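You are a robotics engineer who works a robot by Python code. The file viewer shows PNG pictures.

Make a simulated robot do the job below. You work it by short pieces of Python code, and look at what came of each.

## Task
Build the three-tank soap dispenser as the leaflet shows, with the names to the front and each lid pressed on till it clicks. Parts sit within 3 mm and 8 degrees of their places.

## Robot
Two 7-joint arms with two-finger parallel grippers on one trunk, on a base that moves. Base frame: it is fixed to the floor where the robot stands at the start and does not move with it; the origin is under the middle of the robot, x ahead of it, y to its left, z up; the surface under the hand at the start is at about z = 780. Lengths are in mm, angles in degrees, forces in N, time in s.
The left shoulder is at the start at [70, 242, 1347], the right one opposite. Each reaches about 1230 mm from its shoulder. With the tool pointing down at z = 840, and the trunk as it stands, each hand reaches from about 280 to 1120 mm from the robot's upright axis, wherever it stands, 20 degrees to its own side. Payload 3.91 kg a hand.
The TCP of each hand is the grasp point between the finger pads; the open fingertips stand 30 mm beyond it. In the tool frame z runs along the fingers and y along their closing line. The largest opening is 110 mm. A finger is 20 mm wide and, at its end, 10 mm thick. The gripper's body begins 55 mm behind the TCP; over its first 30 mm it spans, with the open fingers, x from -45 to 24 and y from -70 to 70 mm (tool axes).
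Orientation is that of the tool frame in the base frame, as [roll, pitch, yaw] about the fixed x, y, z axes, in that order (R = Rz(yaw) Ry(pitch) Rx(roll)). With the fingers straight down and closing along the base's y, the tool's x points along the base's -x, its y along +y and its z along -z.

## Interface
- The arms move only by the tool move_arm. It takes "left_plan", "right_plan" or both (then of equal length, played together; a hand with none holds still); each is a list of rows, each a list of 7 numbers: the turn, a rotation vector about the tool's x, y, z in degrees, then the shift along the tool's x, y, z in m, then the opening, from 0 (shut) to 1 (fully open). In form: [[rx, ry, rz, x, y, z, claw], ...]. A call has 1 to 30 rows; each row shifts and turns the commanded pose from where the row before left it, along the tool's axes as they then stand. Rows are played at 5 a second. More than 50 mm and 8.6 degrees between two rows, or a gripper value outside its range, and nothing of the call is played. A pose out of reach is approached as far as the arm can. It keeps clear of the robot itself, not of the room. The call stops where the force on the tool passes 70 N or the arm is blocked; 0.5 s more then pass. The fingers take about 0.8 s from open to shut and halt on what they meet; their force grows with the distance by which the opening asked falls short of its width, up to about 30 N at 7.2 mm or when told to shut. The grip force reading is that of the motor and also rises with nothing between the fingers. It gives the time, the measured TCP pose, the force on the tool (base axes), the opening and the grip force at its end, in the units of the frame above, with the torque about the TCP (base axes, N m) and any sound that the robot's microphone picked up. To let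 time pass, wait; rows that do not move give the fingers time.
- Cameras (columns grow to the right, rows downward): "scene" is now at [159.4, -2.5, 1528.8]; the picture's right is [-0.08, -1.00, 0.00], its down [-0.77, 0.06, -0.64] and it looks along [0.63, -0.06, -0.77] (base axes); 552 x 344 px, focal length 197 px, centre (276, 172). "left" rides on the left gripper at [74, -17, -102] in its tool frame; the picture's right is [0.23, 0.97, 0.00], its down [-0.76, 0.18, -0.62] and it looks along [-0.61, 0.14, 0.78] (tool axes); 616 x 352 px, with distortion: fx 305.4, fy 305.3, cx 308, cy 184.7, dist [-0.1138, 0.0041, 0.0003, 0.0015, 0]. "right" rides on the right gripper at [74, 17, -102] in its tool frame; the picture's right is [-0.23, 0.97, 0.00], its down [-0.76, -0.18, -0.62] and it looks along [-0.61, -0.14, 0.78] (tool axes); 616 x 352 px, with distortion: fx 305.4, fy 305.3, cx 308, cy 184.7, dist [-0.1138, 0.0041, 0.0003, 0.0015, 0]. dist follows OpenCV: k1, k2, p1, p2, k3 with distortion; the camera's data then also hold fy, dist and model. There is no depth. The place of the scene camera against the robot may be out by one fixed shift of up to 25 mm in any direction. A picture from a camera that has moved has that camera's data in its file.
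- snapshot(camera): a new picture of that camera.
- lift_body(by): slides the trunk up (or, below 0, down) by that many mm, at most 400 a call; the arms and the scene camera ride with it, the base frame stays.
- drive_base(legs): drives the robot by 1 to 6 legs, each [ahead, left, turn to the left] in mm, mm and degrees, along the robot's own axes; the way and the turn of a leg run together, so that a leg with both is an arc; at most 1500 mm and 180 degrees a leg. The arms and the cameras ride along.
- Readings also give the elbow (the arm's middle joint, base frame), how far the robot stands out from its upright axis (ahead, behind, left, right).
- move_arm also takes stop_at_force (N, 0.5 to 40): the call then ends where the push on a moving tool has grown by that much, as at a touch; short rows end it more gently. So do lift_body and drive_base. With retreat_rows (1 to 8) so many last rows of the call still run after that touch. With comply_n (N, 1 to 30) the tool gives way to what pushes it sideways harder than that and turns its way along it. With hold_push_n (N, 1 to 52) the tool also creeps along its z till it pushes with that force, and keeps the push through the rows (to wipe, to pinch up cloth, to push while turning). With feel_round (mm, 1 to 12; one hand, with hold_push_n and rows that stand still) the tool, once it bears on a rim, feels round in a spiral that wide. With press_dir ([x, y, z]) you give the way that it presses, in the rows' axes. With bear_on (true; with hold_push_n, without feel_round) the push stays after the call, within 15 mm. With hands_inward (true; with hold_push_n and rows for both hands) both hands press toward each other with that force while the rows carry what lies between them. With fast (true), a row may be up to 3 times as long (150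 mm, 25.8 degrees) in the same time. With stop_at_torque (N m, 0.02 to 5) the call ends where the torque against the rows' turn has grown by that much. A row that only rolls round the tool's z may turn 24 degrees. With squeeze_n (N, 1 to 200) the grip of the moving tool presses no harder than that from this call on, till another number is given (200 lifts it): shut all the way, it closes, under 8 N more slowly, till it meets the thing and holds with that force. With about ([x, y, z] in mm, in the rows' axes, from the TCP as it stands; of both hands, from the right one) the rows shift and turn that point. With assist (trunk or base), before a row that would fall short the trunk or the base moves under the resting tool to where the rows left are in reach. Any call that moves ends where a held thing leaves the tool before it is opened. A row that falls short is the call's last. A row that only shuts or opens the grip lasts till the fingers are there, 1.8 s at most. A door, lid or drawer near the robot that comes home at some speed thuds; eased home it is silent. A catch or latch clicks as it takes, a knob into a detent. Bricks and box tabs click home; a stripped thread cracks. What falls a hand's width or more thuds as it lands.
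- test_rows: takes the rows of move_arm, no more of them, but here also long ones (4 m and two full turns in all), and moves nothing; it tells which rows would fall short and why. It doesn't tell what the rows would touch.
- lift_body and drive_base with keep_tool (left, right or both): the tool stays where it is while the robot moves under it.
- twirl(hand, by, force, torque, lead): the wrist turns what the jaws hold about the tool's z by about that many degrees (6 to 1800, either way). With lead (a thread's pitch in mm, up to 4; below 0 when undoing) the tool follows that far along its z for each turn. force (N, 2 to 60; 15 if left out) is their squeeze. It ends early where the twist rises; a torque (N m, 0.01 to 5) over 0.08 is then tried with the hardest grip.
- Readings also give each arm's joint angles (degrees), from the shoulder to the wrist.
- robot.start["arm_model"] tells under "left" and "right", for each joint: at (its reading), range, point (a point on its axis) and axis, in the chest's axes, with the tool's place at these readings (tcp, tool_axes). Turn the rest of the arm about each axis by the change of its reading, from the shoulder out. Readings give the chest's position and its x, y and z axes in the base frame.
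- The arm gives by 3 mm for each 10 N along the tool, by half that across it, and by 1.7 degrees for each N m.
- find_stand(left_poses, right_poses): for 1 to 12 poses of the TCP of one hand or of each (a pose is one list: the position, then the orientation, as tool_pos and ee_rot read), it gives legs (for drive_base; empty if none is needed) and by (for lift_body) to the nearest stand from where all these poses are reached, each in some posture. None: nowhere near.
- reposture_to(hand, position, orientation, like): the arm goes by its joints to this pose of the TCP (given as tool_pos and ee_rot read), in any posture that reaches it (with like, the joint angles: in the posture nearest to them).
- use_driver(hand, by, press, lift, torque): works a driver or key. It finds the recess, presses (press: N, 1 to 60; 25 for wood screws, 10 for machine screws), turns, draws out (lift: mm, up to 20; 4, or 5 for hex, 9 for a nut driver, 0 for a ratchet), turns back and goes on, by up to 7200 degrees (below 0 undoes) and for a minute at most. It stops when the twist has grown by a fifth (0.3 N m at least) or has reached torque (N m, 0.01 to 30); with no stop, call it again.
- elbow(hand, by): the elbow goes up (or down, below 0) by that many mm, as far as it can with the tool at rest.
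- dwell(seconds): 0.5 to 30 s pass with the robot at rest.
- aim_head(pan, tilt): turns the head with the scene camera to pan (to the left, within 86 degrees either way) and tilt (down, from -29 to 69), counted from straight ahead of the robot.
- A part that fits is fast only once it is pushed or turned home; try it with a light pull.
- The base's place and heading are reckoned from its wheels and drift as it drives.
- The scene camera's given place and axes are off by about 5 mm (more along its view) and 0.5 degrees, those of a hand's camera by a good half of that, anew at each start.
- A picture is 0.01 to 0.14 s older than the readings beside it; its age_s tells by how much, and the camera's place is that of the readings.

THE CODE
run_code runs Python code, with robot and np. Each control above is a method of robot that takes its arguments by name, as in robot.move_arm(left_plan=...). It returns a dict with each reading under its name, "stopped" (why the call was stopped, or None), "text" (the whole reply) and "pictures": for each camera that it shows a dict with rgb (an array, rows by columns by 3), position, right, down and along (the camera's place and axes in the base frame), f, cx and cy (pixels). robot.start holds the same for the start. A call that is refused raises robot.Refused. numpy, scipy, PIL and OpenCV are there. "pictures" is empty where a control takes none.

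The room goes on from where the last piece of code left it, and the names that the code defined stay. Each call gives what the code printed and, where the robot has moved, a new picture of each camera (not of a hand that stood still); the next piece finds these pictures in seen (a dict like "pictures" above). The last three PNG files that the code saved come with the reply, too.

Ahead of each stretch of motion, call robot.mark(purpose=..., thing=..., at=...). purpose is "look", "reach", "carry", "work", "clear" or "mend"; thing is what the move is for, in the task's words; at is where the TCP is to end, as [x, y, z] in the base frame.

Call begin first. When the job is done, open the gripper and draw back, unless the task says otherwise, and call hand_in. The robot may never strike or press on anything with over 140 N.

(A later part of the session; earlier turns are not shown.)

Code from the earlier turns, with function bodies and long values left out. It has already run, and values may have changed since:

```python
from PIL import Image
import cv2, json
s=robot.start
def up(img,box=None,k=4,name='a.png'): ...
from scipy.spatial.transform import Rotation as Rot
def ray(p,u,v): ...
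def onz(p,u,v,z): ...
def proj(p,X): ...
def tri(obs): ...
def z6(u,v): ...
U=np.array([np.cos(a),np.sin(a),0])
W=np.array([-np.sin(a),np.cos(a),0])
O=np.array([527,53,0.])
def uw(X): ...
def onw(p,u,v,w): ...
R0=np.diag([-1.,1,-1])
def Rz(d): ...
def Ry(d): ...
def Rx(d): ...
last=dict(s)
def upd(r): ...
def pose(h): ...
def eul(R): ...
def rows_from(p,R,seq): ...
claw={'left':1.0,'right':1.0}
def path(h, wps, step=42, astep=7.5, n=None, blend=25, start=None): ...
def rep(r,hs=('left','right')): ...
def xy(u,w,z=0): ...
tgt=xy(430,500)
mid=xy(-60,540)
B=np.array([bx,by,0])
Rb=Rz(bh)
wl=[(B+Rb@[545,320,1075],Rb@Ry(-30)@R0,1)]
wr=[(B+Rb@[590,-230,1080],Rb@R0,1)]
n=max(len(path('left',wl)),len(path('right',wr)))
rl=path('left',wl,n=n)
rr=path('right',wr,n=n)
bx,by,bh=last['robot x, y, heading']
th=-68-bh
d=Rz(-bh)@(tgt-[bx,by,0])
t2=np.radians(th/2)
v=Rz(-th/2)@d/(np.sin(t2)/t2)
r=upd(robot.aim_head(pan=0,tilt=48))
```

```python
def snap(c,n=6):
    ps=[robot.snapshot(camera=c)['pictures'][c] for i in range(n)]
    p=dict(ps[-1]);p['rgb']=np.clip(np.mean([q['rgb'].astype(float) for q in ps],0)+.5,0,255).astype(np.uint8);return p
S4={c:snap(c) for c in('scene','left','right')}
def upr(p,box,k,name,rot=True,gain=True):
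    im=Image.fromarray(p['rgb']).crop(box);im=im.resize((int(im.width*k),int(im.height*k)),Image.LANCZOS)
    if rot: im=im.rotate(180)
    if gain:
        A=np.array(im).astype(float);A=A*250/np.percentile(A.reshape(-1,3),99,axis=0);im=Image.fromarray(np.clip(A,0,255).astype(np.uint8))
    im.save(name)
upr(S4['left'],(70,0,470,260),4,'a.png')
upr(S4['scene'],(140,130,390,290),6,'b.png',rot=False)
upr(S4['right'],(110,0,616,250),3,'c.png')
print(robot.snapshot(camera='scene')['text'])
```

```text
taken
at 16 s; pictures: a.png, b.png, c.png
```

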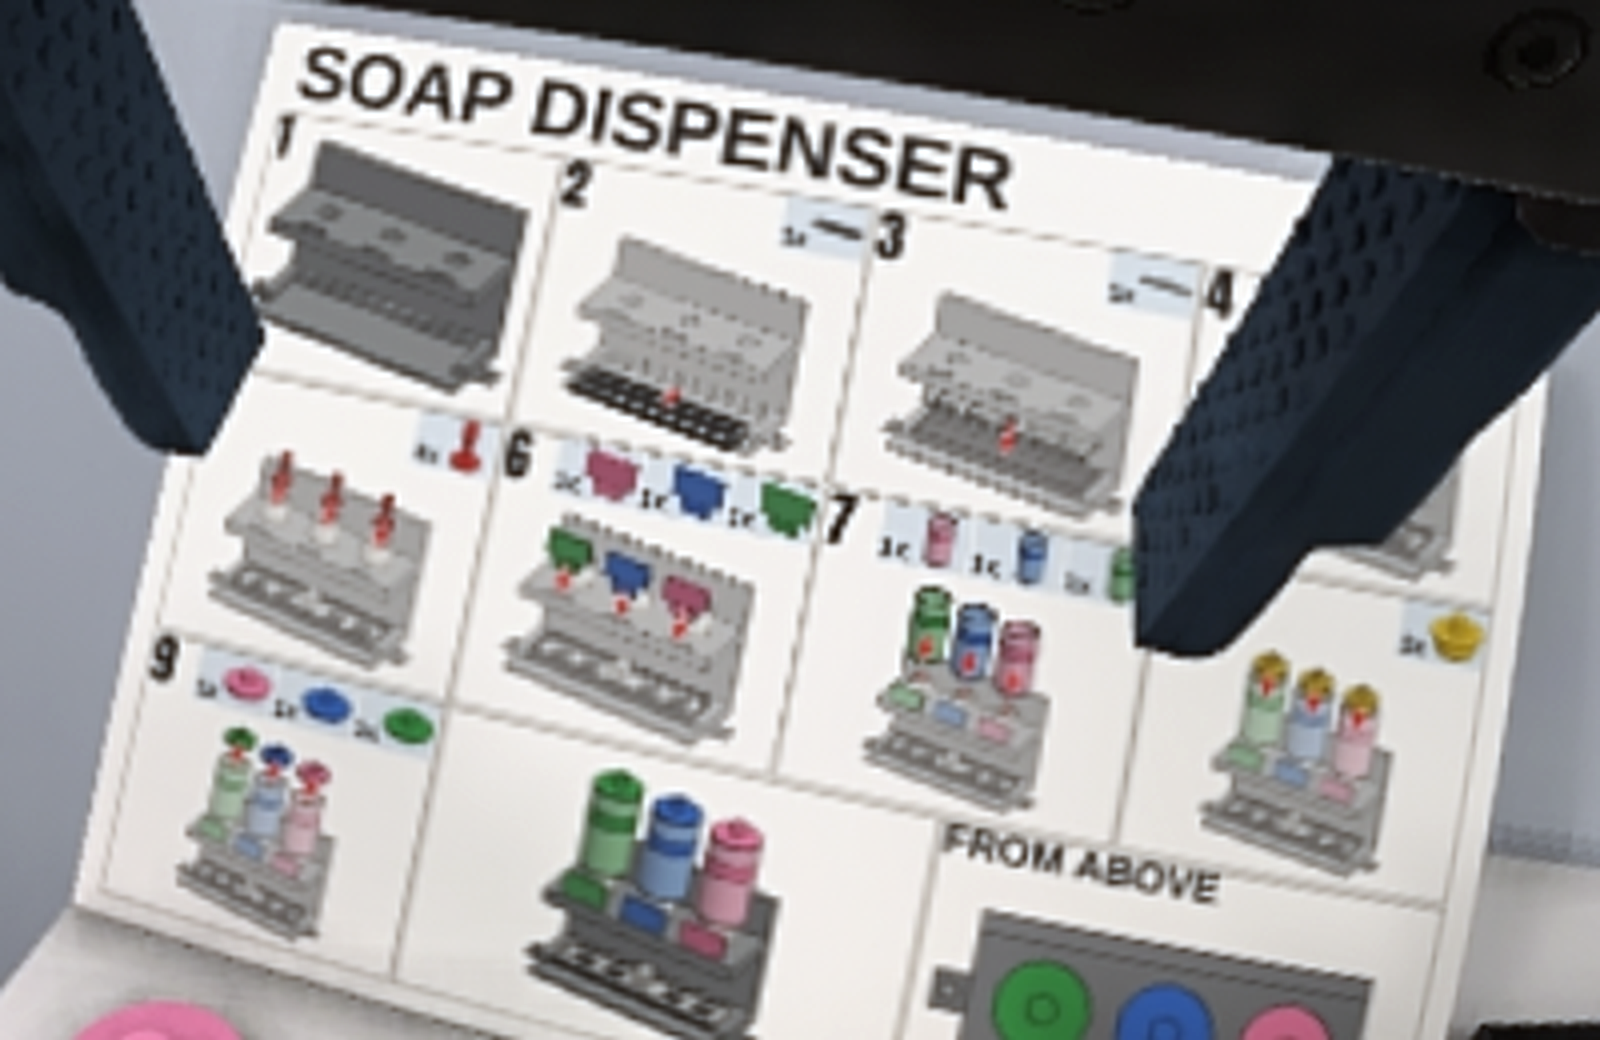

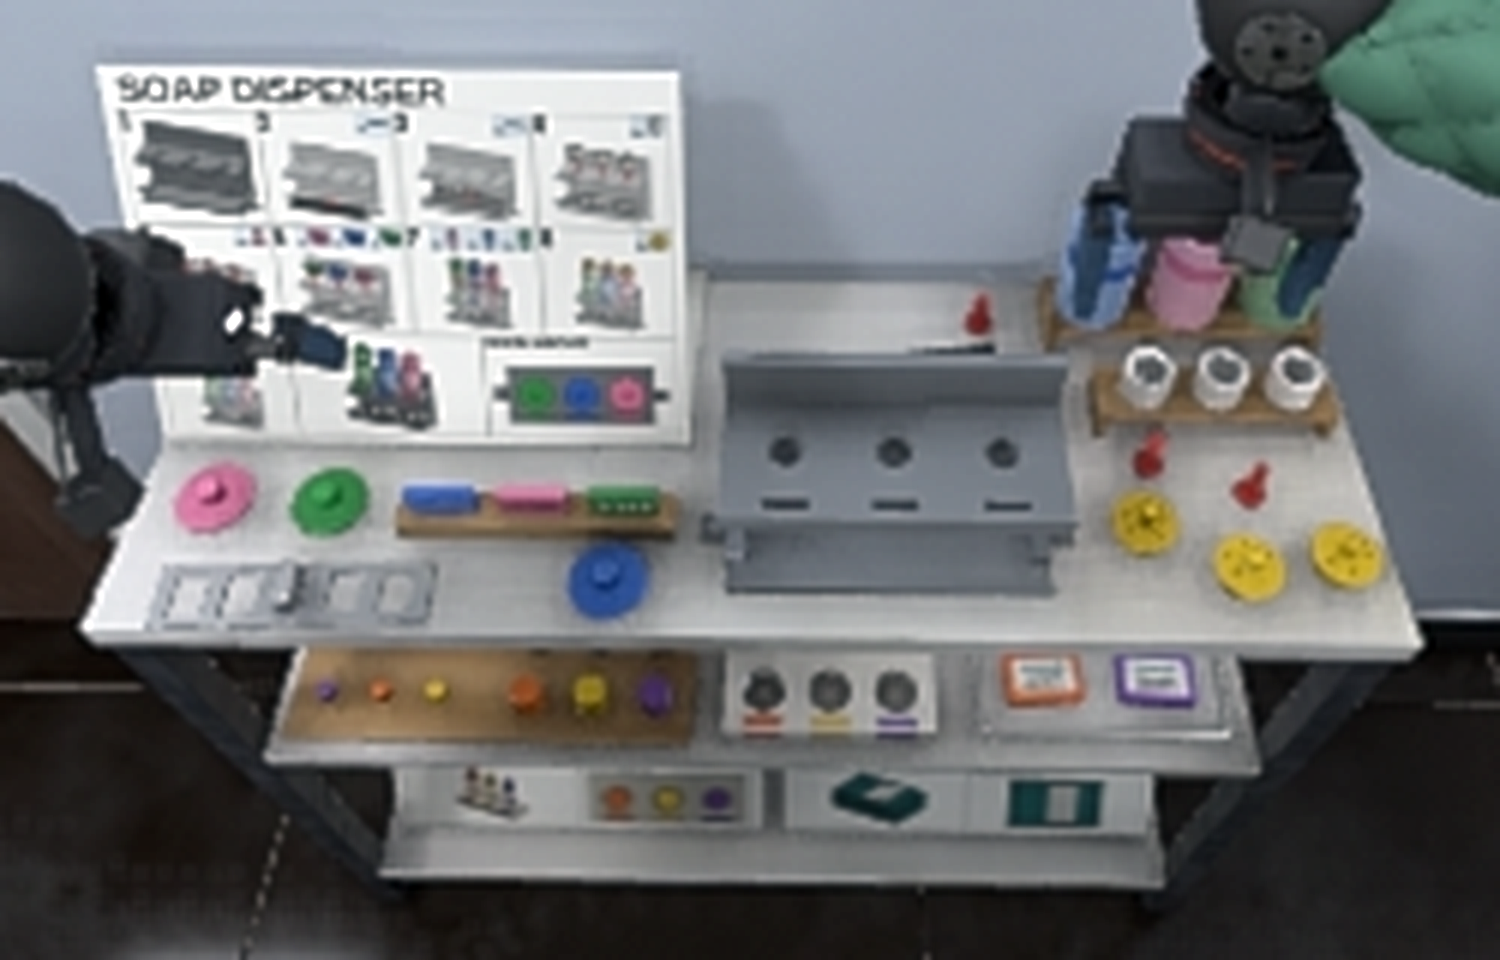

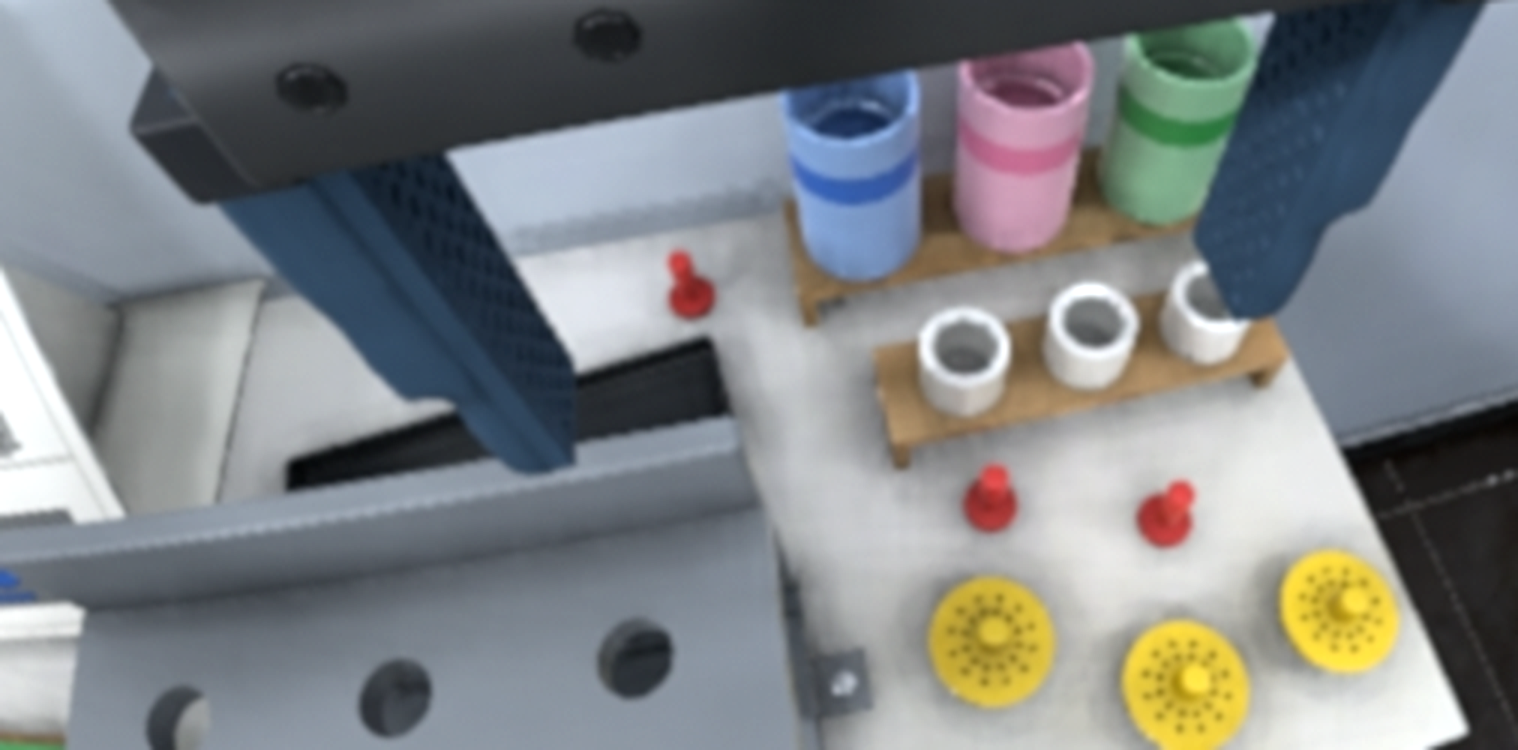

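```python
FO=np.array([733.8,682.5,0]);FH=-68.0
def toF(X): return (np.array(X,float)-FO)@Rz(FH)
def toB(X): return FO+Rz(FH)@np.array(X,float)
def picF(p):
    q=dict(p);q['position']=toF(p['position'])
    for k in('right','down','along'):
        v=np.array(p[k],float)@Rz(FH);q[k]=v/np.linalg.norm(v)
    return q
def pose(h):
    return toF(last[h+'_tool_pos']),Rz(-FH)@Rot.from_euler('xyz',last[h+'_ee_rot'],degrees=True).as_matrix()
F4={c:picF(p) for c,p in S4.items()}
def fs(u,v): return (F4['scene'],140+u/6-.5,130+v/6-.5)
def fl(u,v): return (F4['left'],470-u/4-.5,260-v/4-.5)
def fr(u,v): return (F4['right'],616-u/3-.5,250-v/3-.5)
for nm,o in dict(leafTL=[fs(97,66),fl(277,22)],leafBL=[fs(168,442),fl(76,905)],fromabove=[fs(484,340),fl(940,820)],green=[fs(536,394),fl(1042,1010)],
  holeR=[fs(1003,452),fr(636,657)],holeM=[fs(893,452),fr(395,697)],holeL=[fs(786,451),fr(180,720)],backTR=[fs(1070,356),fr(735,420)],
  w1=[fs(1150,368),fr(964,348)],w2=[fs(1222,370),fr(1092,322)],pin3=[fs(980,300),fr(680,262)],pin1=[fs(1157,437),fr(995,478)],pin2=[fs(1260,468),fr(1180,495)],
  y1=[fs(1150,513),fr(994,628)],y2=[fs(1256,556),fr(1196,680)],y3=[fs(1354,545),fr(1353,600)],corner=[fs(1421,640),fr(1467,730)],trayBR=[fs(995,345),fr(712,338)]).items():
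    print(nm,*tri(o))
for h in('left','right'):print(pose(h)[0],eul(pose(h)[1]),F4[h]['position'])
print(F4['scene']['position'])
```

```text
leafTL [ 832.2  554.2 1041.3] [9.3, 9.3]
leafBL [579.2 458.3 909. ] [12.9, 12.9]
fromabove [686.4 270.8 893.7] [10.4, 10.4]
green [659.8 234.1 862. ] [10.4, 10.4]
holeR [ 603.9 -116.9  888.6] [12.1, 12.1]
holeM [605.  -38.2 880.9] [11.9, 11.9]
holeL [604.6  39.2 878.8] [11.4, 11.4]
backTR [ 658.  -161.1  930. ] [11.1, 11.1]
w1 [ 703.3 -242.5  861. ] [11.9, 11.9]
w2 [ 669.2 -277.6  915.8] [9.9, 9.9]
pin3 [ 839.1 -121.3  769. ] [10.8, 10.8]
pin1 [ 648.2 -241.7  853.2] [11.4, 11.4]
pin2 [ 615.5 -302.   875.5] [7.5, 7.5]
y1 [ 599.3 -232.7  828.8] [9.7, 9.7]
y2 [ 560.1 -294.7  848.8] [7.5, 7.5]
y3 [ 569.4 -360.1  854.4] [4.7, 4.7]
corner [ 517.4 -403.1  818. ] [3.4, 3.4]
trayBR [ 787.6 -133.8  768.8] [12.0, 12.0]
[ 532.3  336.8 1076.2] [-179.9   29.9 -178.3] [ 418.4  316.3 1126.8]
[ 595.9 -212.2 1081.3] [-179.8   -0.2 -178.2] [ 523.1 -198.9 1184.3]
[ 158.9    7.2 1606.4]
at 16 s; pictures: none, as the robot has not moved
```

```python
def mark(p,t,at): robot.mark(purpose=p,thing=t,at=[float(x) for x in toB(at)])
def Rt(yaw=0,pitch=0,roll=0): return Rz(yaw)@Ry(-pitch)@Rx(roll)@R0
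def go(h,wps,show=True,**kw):
    pk={k:kw.pop(k) for k in('step','astep','n','blend') if k in kw}
    rows=path(h,wps,**pk)
    assert len(rows)<=30,len(rows)
    r=upd(robot.move_arm(**{h+'_plan':rows},**kw));claw[h]=wps[-1][2]
    if show: rp(r,h)
    return r
def rp(r,h):
    p,R=pose(h);z=R[:,2]
    print(f"t={r['time_s']} stop={r['stopped']}",h,p,eul(R@R0.T),'F',np.array(r[h+'_ft_force'])@Rz(FH),'T',np.round(np.array(r[h+'_wrist_torque'])@Rz(FH),2).tolist(),'w',r[h+'_gripper_width'],'g',r[h+'_gripper_force'],'q',r[h+'_joint angles'])
    for l in r['text'].split('\n'):
        if not l.startswith(('left_','right_','time_s','trunk travel','stands out','chest','head pan','robot x')): print('  |',l)
def sF(c,n=5): return picF(snap(c,n))
mark('look','leaflet',[690,245,1065])
go('left',[([690,245,1065],Rt(0,30),1)])
L1=sF('left');upr(L1,(0,0,616,260),2.7,'a.png')
```

```text
t=18.1 stop=None left [ 690.6  245.4 1062.8] [  0.  -29.9   0. ] F [0.4 0.2 0.1] T [0.01, -0.03, 0.0] w 109.8 g 0.2 q [38.4, 49.4, -51.6, 123.8, 35.8, -85.9, 56.5]
  | left joints allow a turn about the tool's z of: [270.0, -180.0]
at 18 s; pictures: scene, left, a.png
```

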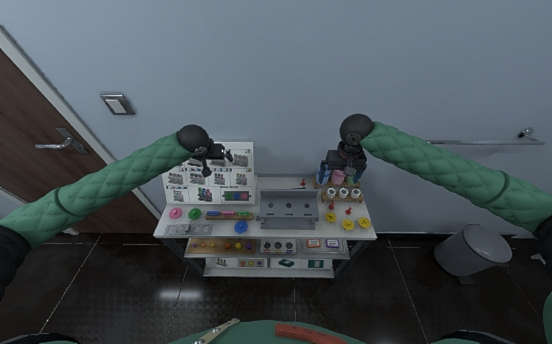

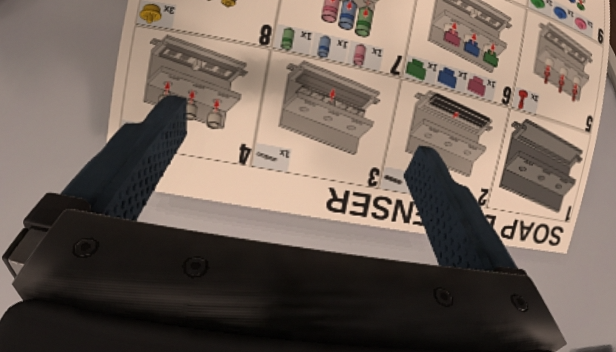

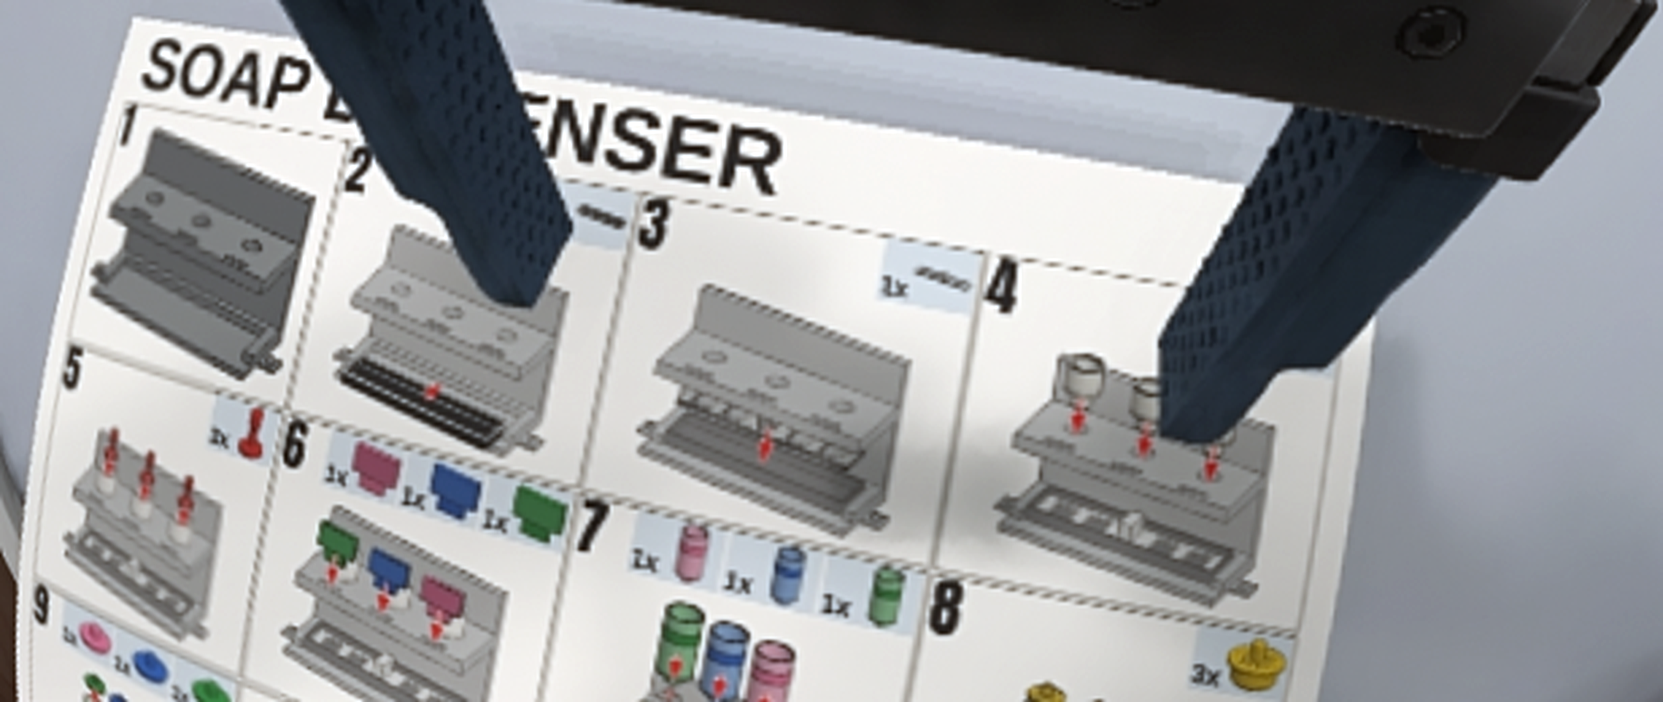

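```python
mark('look','tray slot of the dispenser frame',[470,10,940])
go('left',[([545,170,1000],Rt(0,15),1)])
L2=sF('left');upr(L2,(0,0,616,260),2.7,'a.png')
go('left',[([470,10,940],Rt(-8,30),1)])
L3=sF('left');upr(L3,(0,0,616,260),2.7,'b.png')
```

```text
t=19.9 stop=None left [545.8 169.4 998.8] [  0.1 -15.4   0.1] F [ 0.9 -0.  -0.2] T [0.03, -0.02, 0.01] w 109.8 g 0.0 q [32.0, 45.3, -57.2, 132.3, 37.9, -97.9, 66.2]
  | left joints allow a turn about the tool's z of: [280.0, -140.0]
t=21.9 stop=None left [468.6   7.4 942. ] [  0.3 -29.5  -8.3] F [ 0.3 -0.2 -0.1] T [-0.0, -0.01, -0.01] w 109.8 g 0.1 q [28.3, 31.4, -74.3, 132.4, 7.9, -97.0, 69.5]
  | left joints allow a turn about the tool's z of: [310.0, -160.0]
at 22 s; pictures: scene, left, a.png, b.png
```

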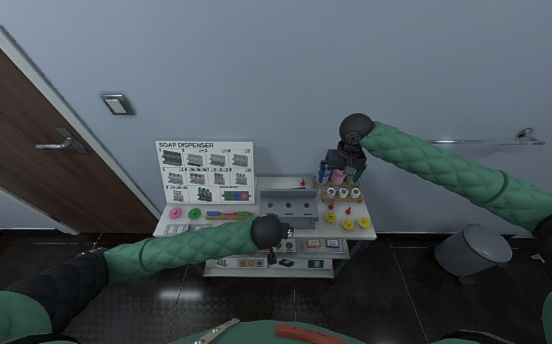

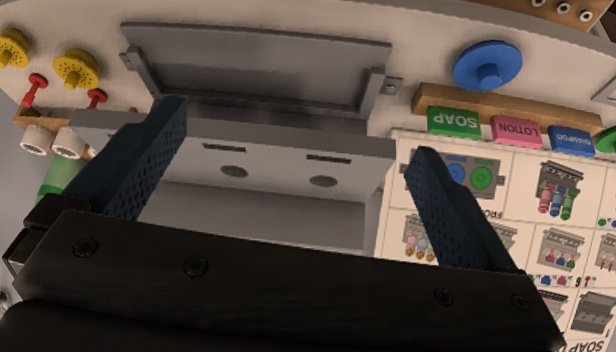

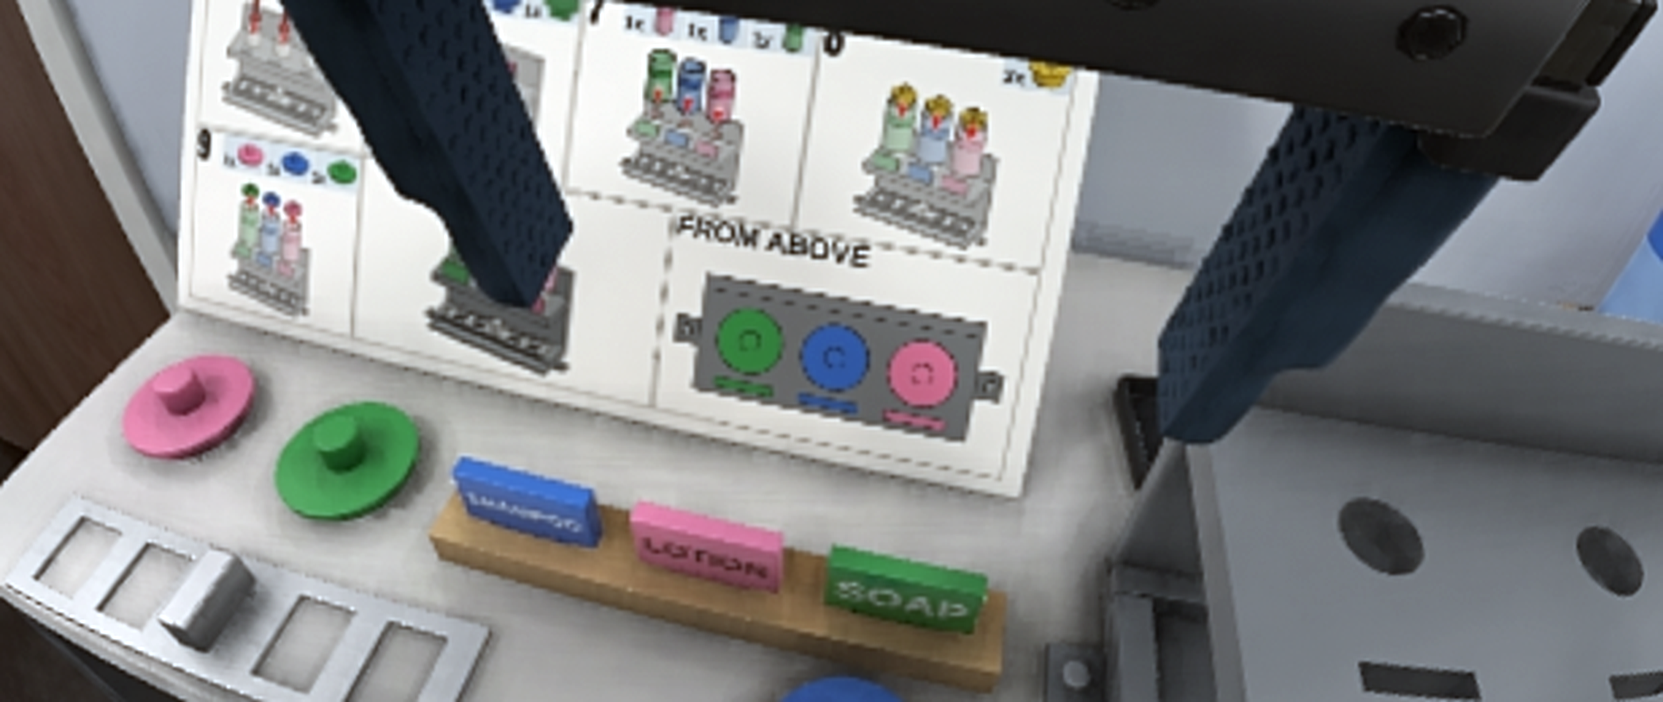

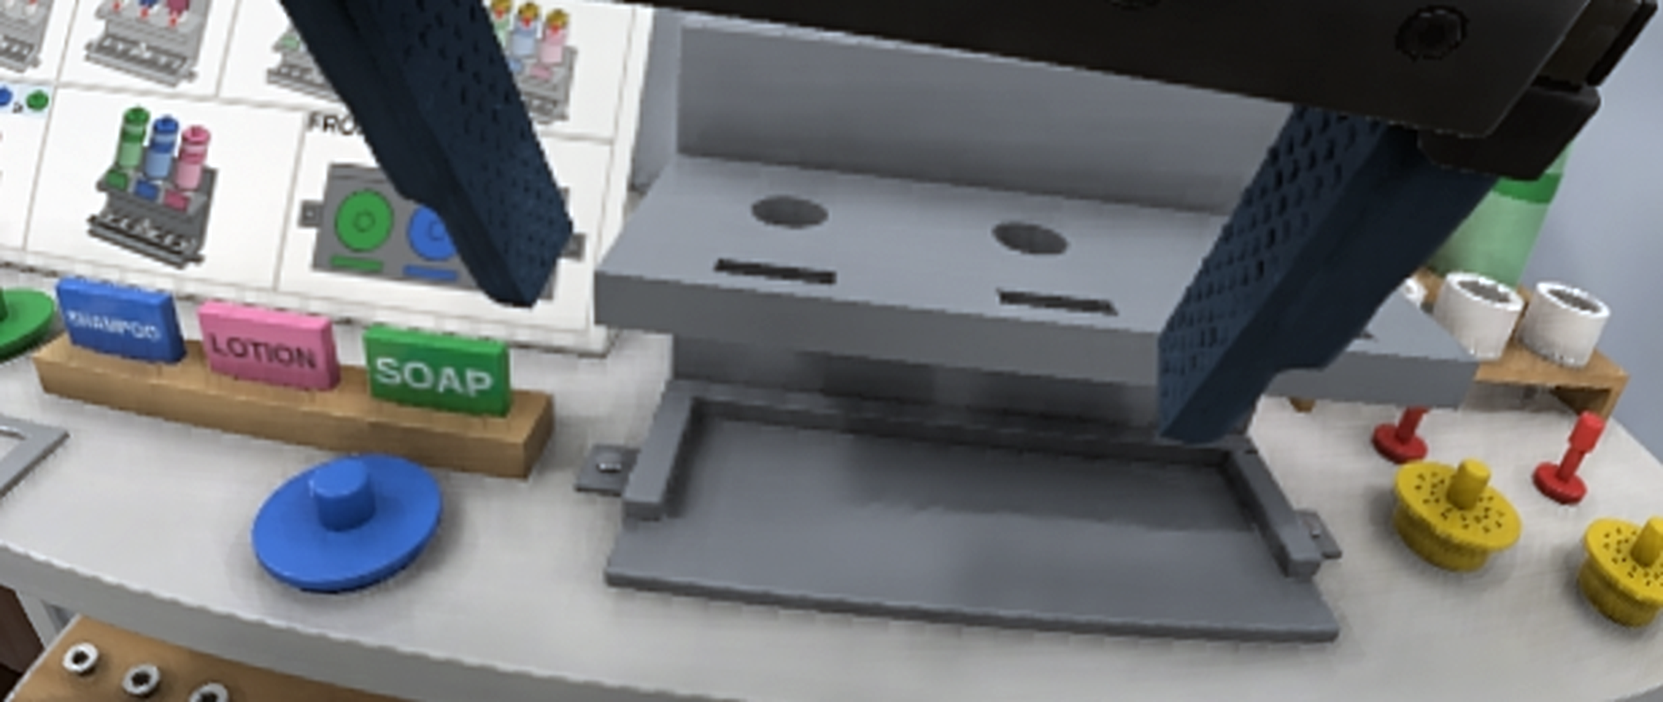

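```python
def a27(p,u,v): return (p,616-u/2.7-.5,260-v/2.7-.5)
pts=dict(
 holeL=[a27(L2,1381,536),a27(L3,789,211),fr(180,720)],
 holeM=[a27(L2,1610,561),a27(L3,1031,238),fr(395,697)],
 slotL_bl=[a27(L2,1362,663),a27(L3,719,259)],
 slotL_br=[a27(L2,1476,673),a27(L3,835,271)],
 screwL=[a27(L2,1076,674),a27(L3,610,458)],
 soapTL=[a27(L2,833,546),a27(L3,366,325)],
 soapTR=[a27(L2,987,574),a27(L3,507,339)],
 lotTL=[a27(L2,637,502),a27(L3,203,303)],
 lotTR=[a27(L2,781,533),a27(L3,331,318)],
 shTL=[a27(L2,459,458),a27(L3,62,279)],
 shTR=[a27(L2,594,489),a27(L3,171,292)],
 rackFRb=[a27(L2,992,690),a27(L3,527,477)],
 leafBR=[a27(L2,1020,495),a27(L3,606,354)],
 grateBR=[a27(L2,489,627),a27(L3,67,433)],
 shelfBL=[a27(L2,1205,400),a27(L3,676,155),fr(85,610)],
 y1=[a27(L3,1471,466),fr(994,628)],
 pin2=[a27(L3,1591,416),fr(1180,495)],
 w2=[a27(L3,1484,287),fr(1092,322)],
 screwR=[a27(L3,1310,527),fr(845,682)],
)
for k,o in pts.items(): print(k,*tri(o))
from PIL import ImageDraw
def crop(p,box,k,name=None,marks=None,lines=None,gain=True,grid=10,gamma=1.0):
    # upright-in-sensor crop with tick labels in source pixel coords (pixel centres are integers)
    x0,y0,x1,y1=box
    A=p['rgb'][y0:y1,x0:x1].astype(float)
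    if gain: A=255*np.clip(A/np.percentile(A,99.5),0,1)**gamma
    A=cv2.resize(A.astype(np.float32),None,fx=k,fy=k,interpolation=cv2.INTER_CUBIC)
    im=Image.fromarray(np.clip(A,0,255).astype(np.uint8));d=ImageDraw.Draw(im)
    f=lambda u,v:((u-x0+.5)*k,(v-y0+.5)*k)
    for u in range((x0//grid+1)*grid,x1,grid):
        X=f(u,0)[0];d.line([(X,0),(X,8)],fill=(255,255,0));d.text((X+2,8),str(u),fill=(255,255,0))
    for v in range((y0//grid+1)*grid,y1,grid):
        Y=f(0,v)[1];d.line([(0,Y),(8,Y)],fill=(255,255,0));d.text((10,Y-5),str(v),fill=(255,255,0))
    if marks is not None:
        for u,v in proj(p,marks):
            X,Y=f(u,v);d.line([(X-5,Y),(X+5,Y)],fill=(0,255,255));d.line([(X,Y-5),(X,Y+5)],fill=(0,255,255))
    for L in (lines or []):
        L=np.array(L,float)
        LL=np.vstack([np.linspace(a,b,8) for a,b in zip(L[:-1],L[1:])])
        d.line([f(u,v) for u,v in proj(p,LL)],fill=(0,255,0))
    if name: im.save(name)
    return im
crop(L3,(100,10,260,130),9,'a.png');crop(L3,(290,20,430,180),8,'b.png')
```

```text
holeL [591.   21.1 892.3] [1.2, 1.8, 1.1]
holeM [591.4 -53.9 893.9] [0.6, 0.5, 0.7]
slotL_bl [549.9  36.8 894.8] [1.0, 1.0]
slotL_br [550.9   5.8 894.9] [0.8, 0.8]
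screwL [587.1  78.4 788.9] [0.6, 0.6]
soapTL [591.7 169.5 828.6] [1.5, 1.5]
soapTR [594.8 118.2 828.8] [0.5, 0.5]
lotTL [591.6 238.1 826. ] [1.3, 1.3]
lotTR [594.4 186.8 826.2] [0.2, 0.2]
shTL [590.5 306.5 825.2] [1.0, 1.0]
shTR [591.9 253.4 827.6] [0.6, 0.6]
rackFRb [577.9 106.2 782.6] [0.8, 0.8]
leafBR [660.3 102.  783.7] [1.2, 1.2]
grateBR [554.  283.5 781.5] [0.4, 0.4]
shelfBL [629.6  66.1 892.2] [1.0, 1.6, 0.9]
y1 [ 595.  -243.9  820.8] [2.3, 2.3]
pin2 [ 627.2 -329.   827.3] [2.8, 2.8]
w2 [ 699.2 -309.9  851.9] [2.3, 2.3]
screwR [ 592.6 -185.1  788.8] [2.6, 2.6]
at 22 s; pictures: a.png, b.png
```

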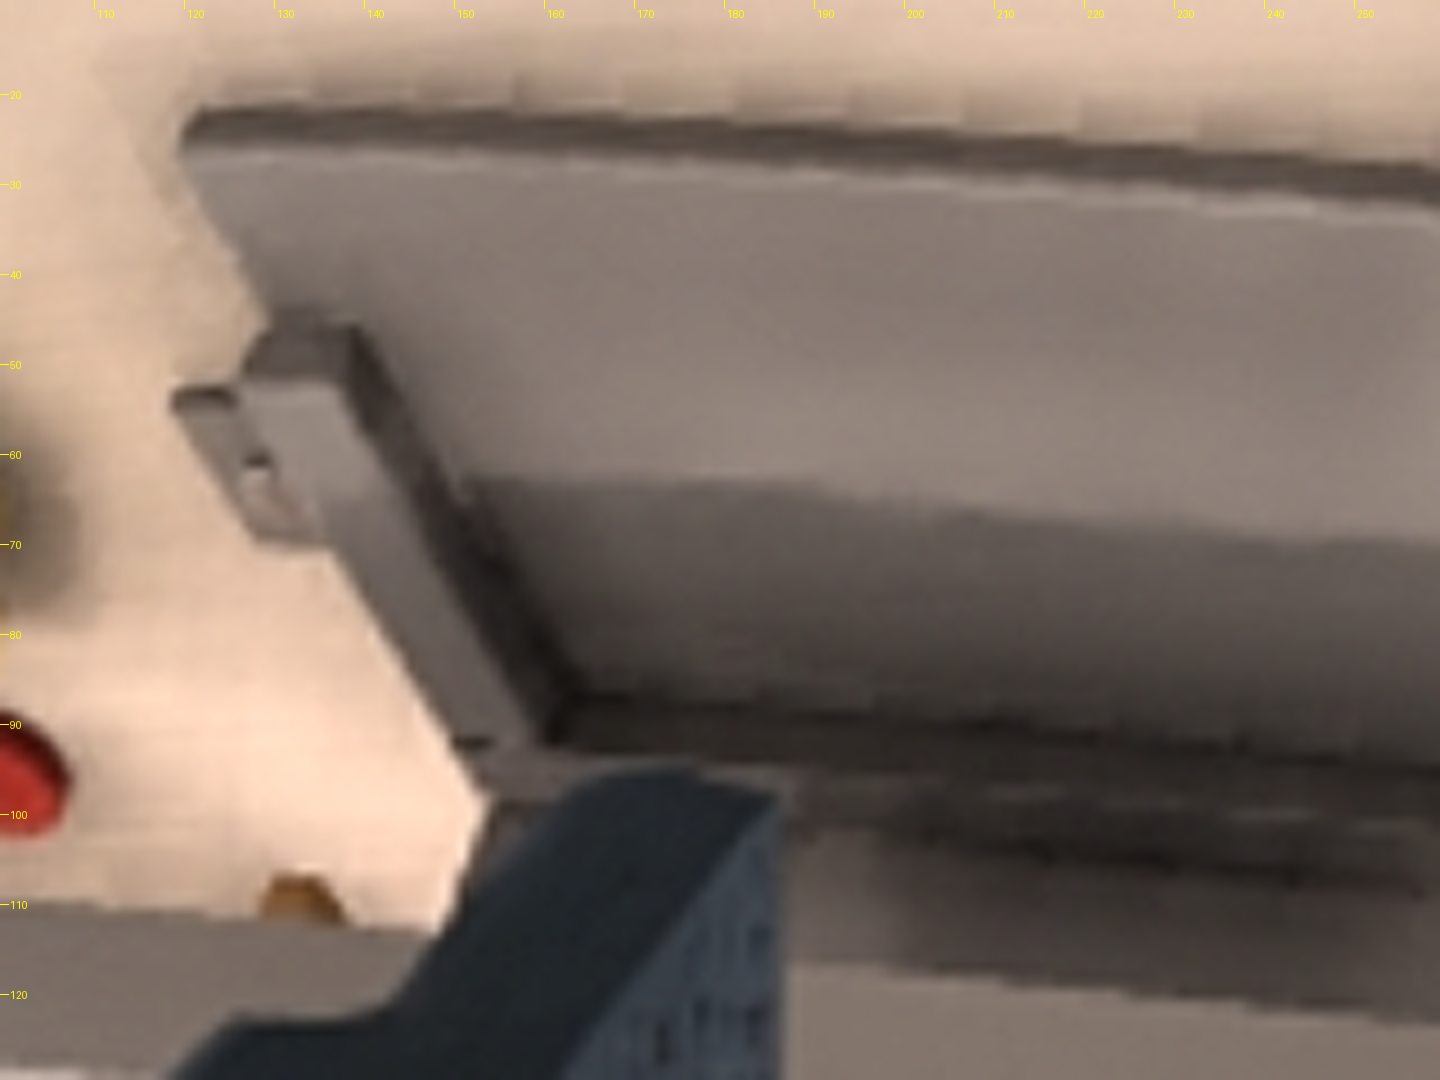

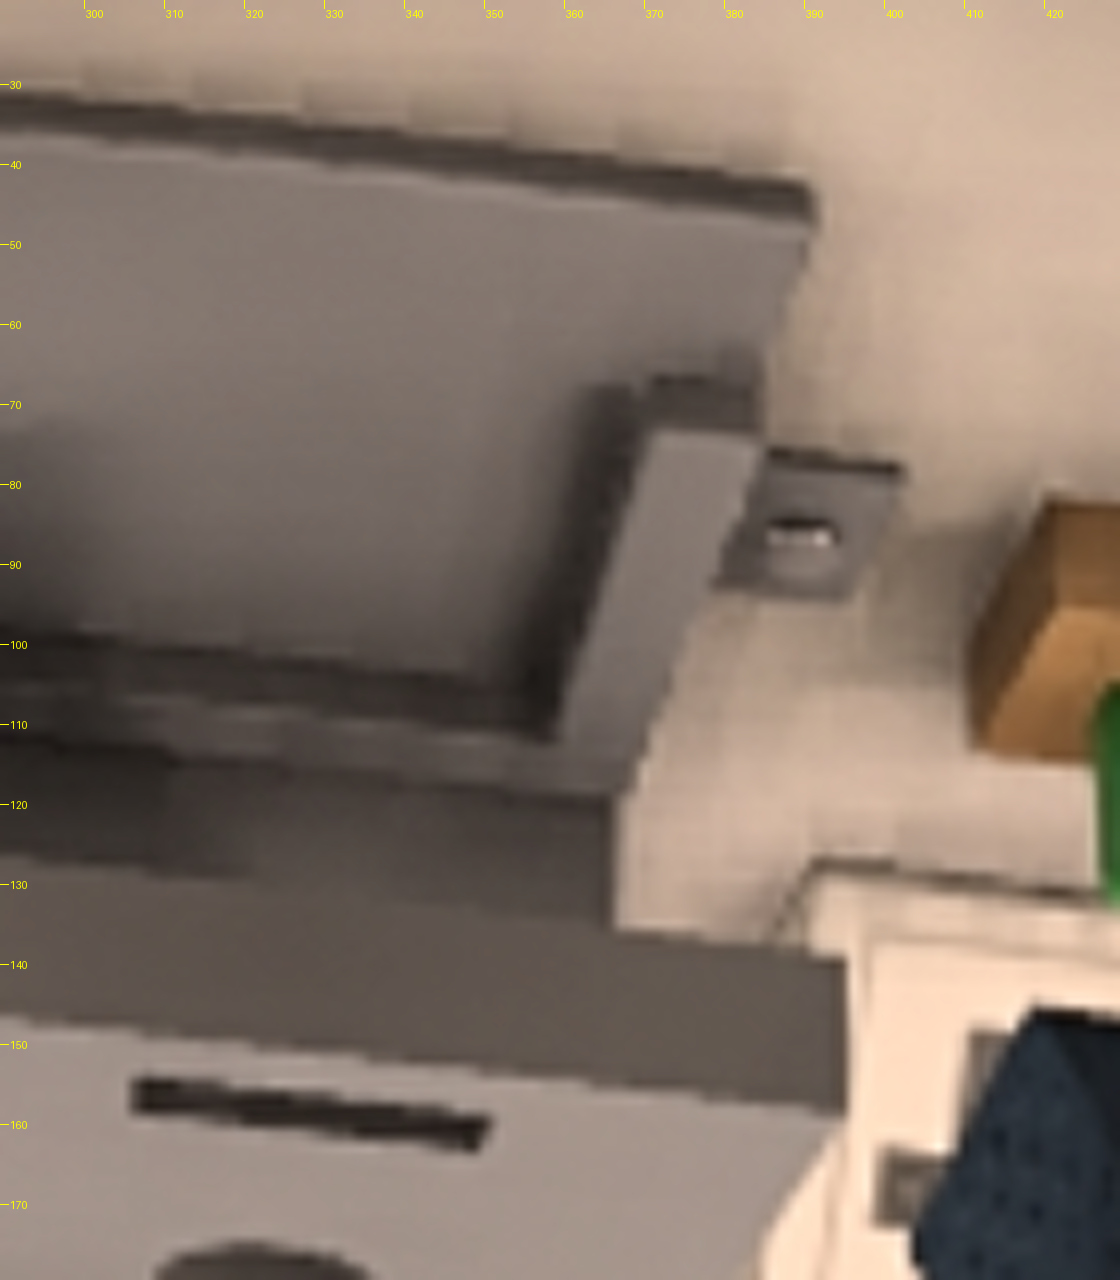

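```python
def onx(p,u,v,x):
    o,d=ray(p,u,v); return o+d*(x-o[0])/d[0]
for nm,uv,z in [('apron FR bottom',(121.5,21.5),780),('apron FL bottom',(390.5,41.5),780),('apron FR top',(119.5,26.2),785),('apron FL top',(391.5,47.5),785),
  ('railR in bottom',(139,45.5),785),('railL in bottom',(370.5,66.5),785),('railR in top',(137,52),795),('railR out top',(126,52),795),('railL in top',(370.5,73),795),('railL out top',(384.5,74),795),
  ('backR in top',(158.5,93),795),('backL in top',(358.5,112.5),795),('backR bottom',(163,86.5),785),('shelf FL top',(395,159),893),('shelf FR top',(616-1478/2.7-.5,260-362/2.7-.5),893),('table edge',(616-700/2.7,260-672/2.7),780),('table edge',(616-100/2.7,260-565/2.7),780)]:
    print(nm,onz(L3,*uv,z))
print('shelf FL bottom',onx(L3,395,139,onz(L3,395,159,893)[0]))
print('back plate top',onx(L3,*a27(L3,680,28)[1:],630))
R4=F4['right']
for uv in [(712,338),(288,460)]: print('tray',onz(*fr(*uv),792))
for nm,uv,z in [('pin3',(690,298),784),('pin1',(990,505),784),('pin2',(1165,520),784),('blue tank top',(851,85),925),('pink',(1025,70),925),('wall',(650,230),780)]: print(nm,onz(*fr(*uv),z))
p0=s['pictures']['right']
print([uw(onz(p0,u,v,792)) for u,v in [(263,66),(306,14),(441,176),(400,201)]])
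crop(p0,(220,0,460,220),5,'a.png',gamma=.5)
crop(S4['scene'],(310,105,390,200),12,'b.png',gamma=.6)
crop(s['pictures']['scene'],(80,40,190,150),10,'c.png',gamma=.6)
```

```text
apron FR bottom [ 542.5 -177.3  780. ]
apron FL bottom [536.   64.8 780. ]
apron FR top [ 543.6 -177.7  785. ]
apron FL top [537.9  66.1 785. ]
railR in bottom [ 566.8 -167.8  785. ]
railL in bottom [563.2  54.  785. ]
railR in top [ 565.2 -165.3  795. ]
railR out top [ 566.1 -177.3  795. ]
railL in top [561.   53.6 795. ]
railL out top [559.7  66.1 795. ]
backR in top [ 627.1 -167.1  795. ]
backL in top [621.3  55.2 795. ]
backR bottom [ 627.8 -165.2  785. ]
shelf FL top [536.1  66.8 893. ]
shelf FR top [ 542.8 -176.9  893. ]
table edge [511.6  30.9 780. ]
table edge [504.4 224.1 780. ]
shelf FL bottom [536.1  67.  877. ]
back plate top [630.   68.4 938. ]
tray [ 760.7 -142.8  792. ]
tray [730.2  62.2 792. ]
pin3 [ 791.4 -131.9  784. ]
pin1 [ 656.  -257.6  784. ]
pin2 [ 632.8 -332.2  784. ]
blue tank top [ 785.6 -223.3  925. ]
pink [ 780.5 -294.1  925. ]
wall [ 842.8 -111.3  780. ]
[array([ 275.9, -243.8,  792. ]), array([ 264. , -192.2,  792. ]), array([ 470.1, -163.8,  792. ]), array([ 477. , -214.8,  792. ])]
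at 22 s; pictures: a.png, b.png, c.png
```

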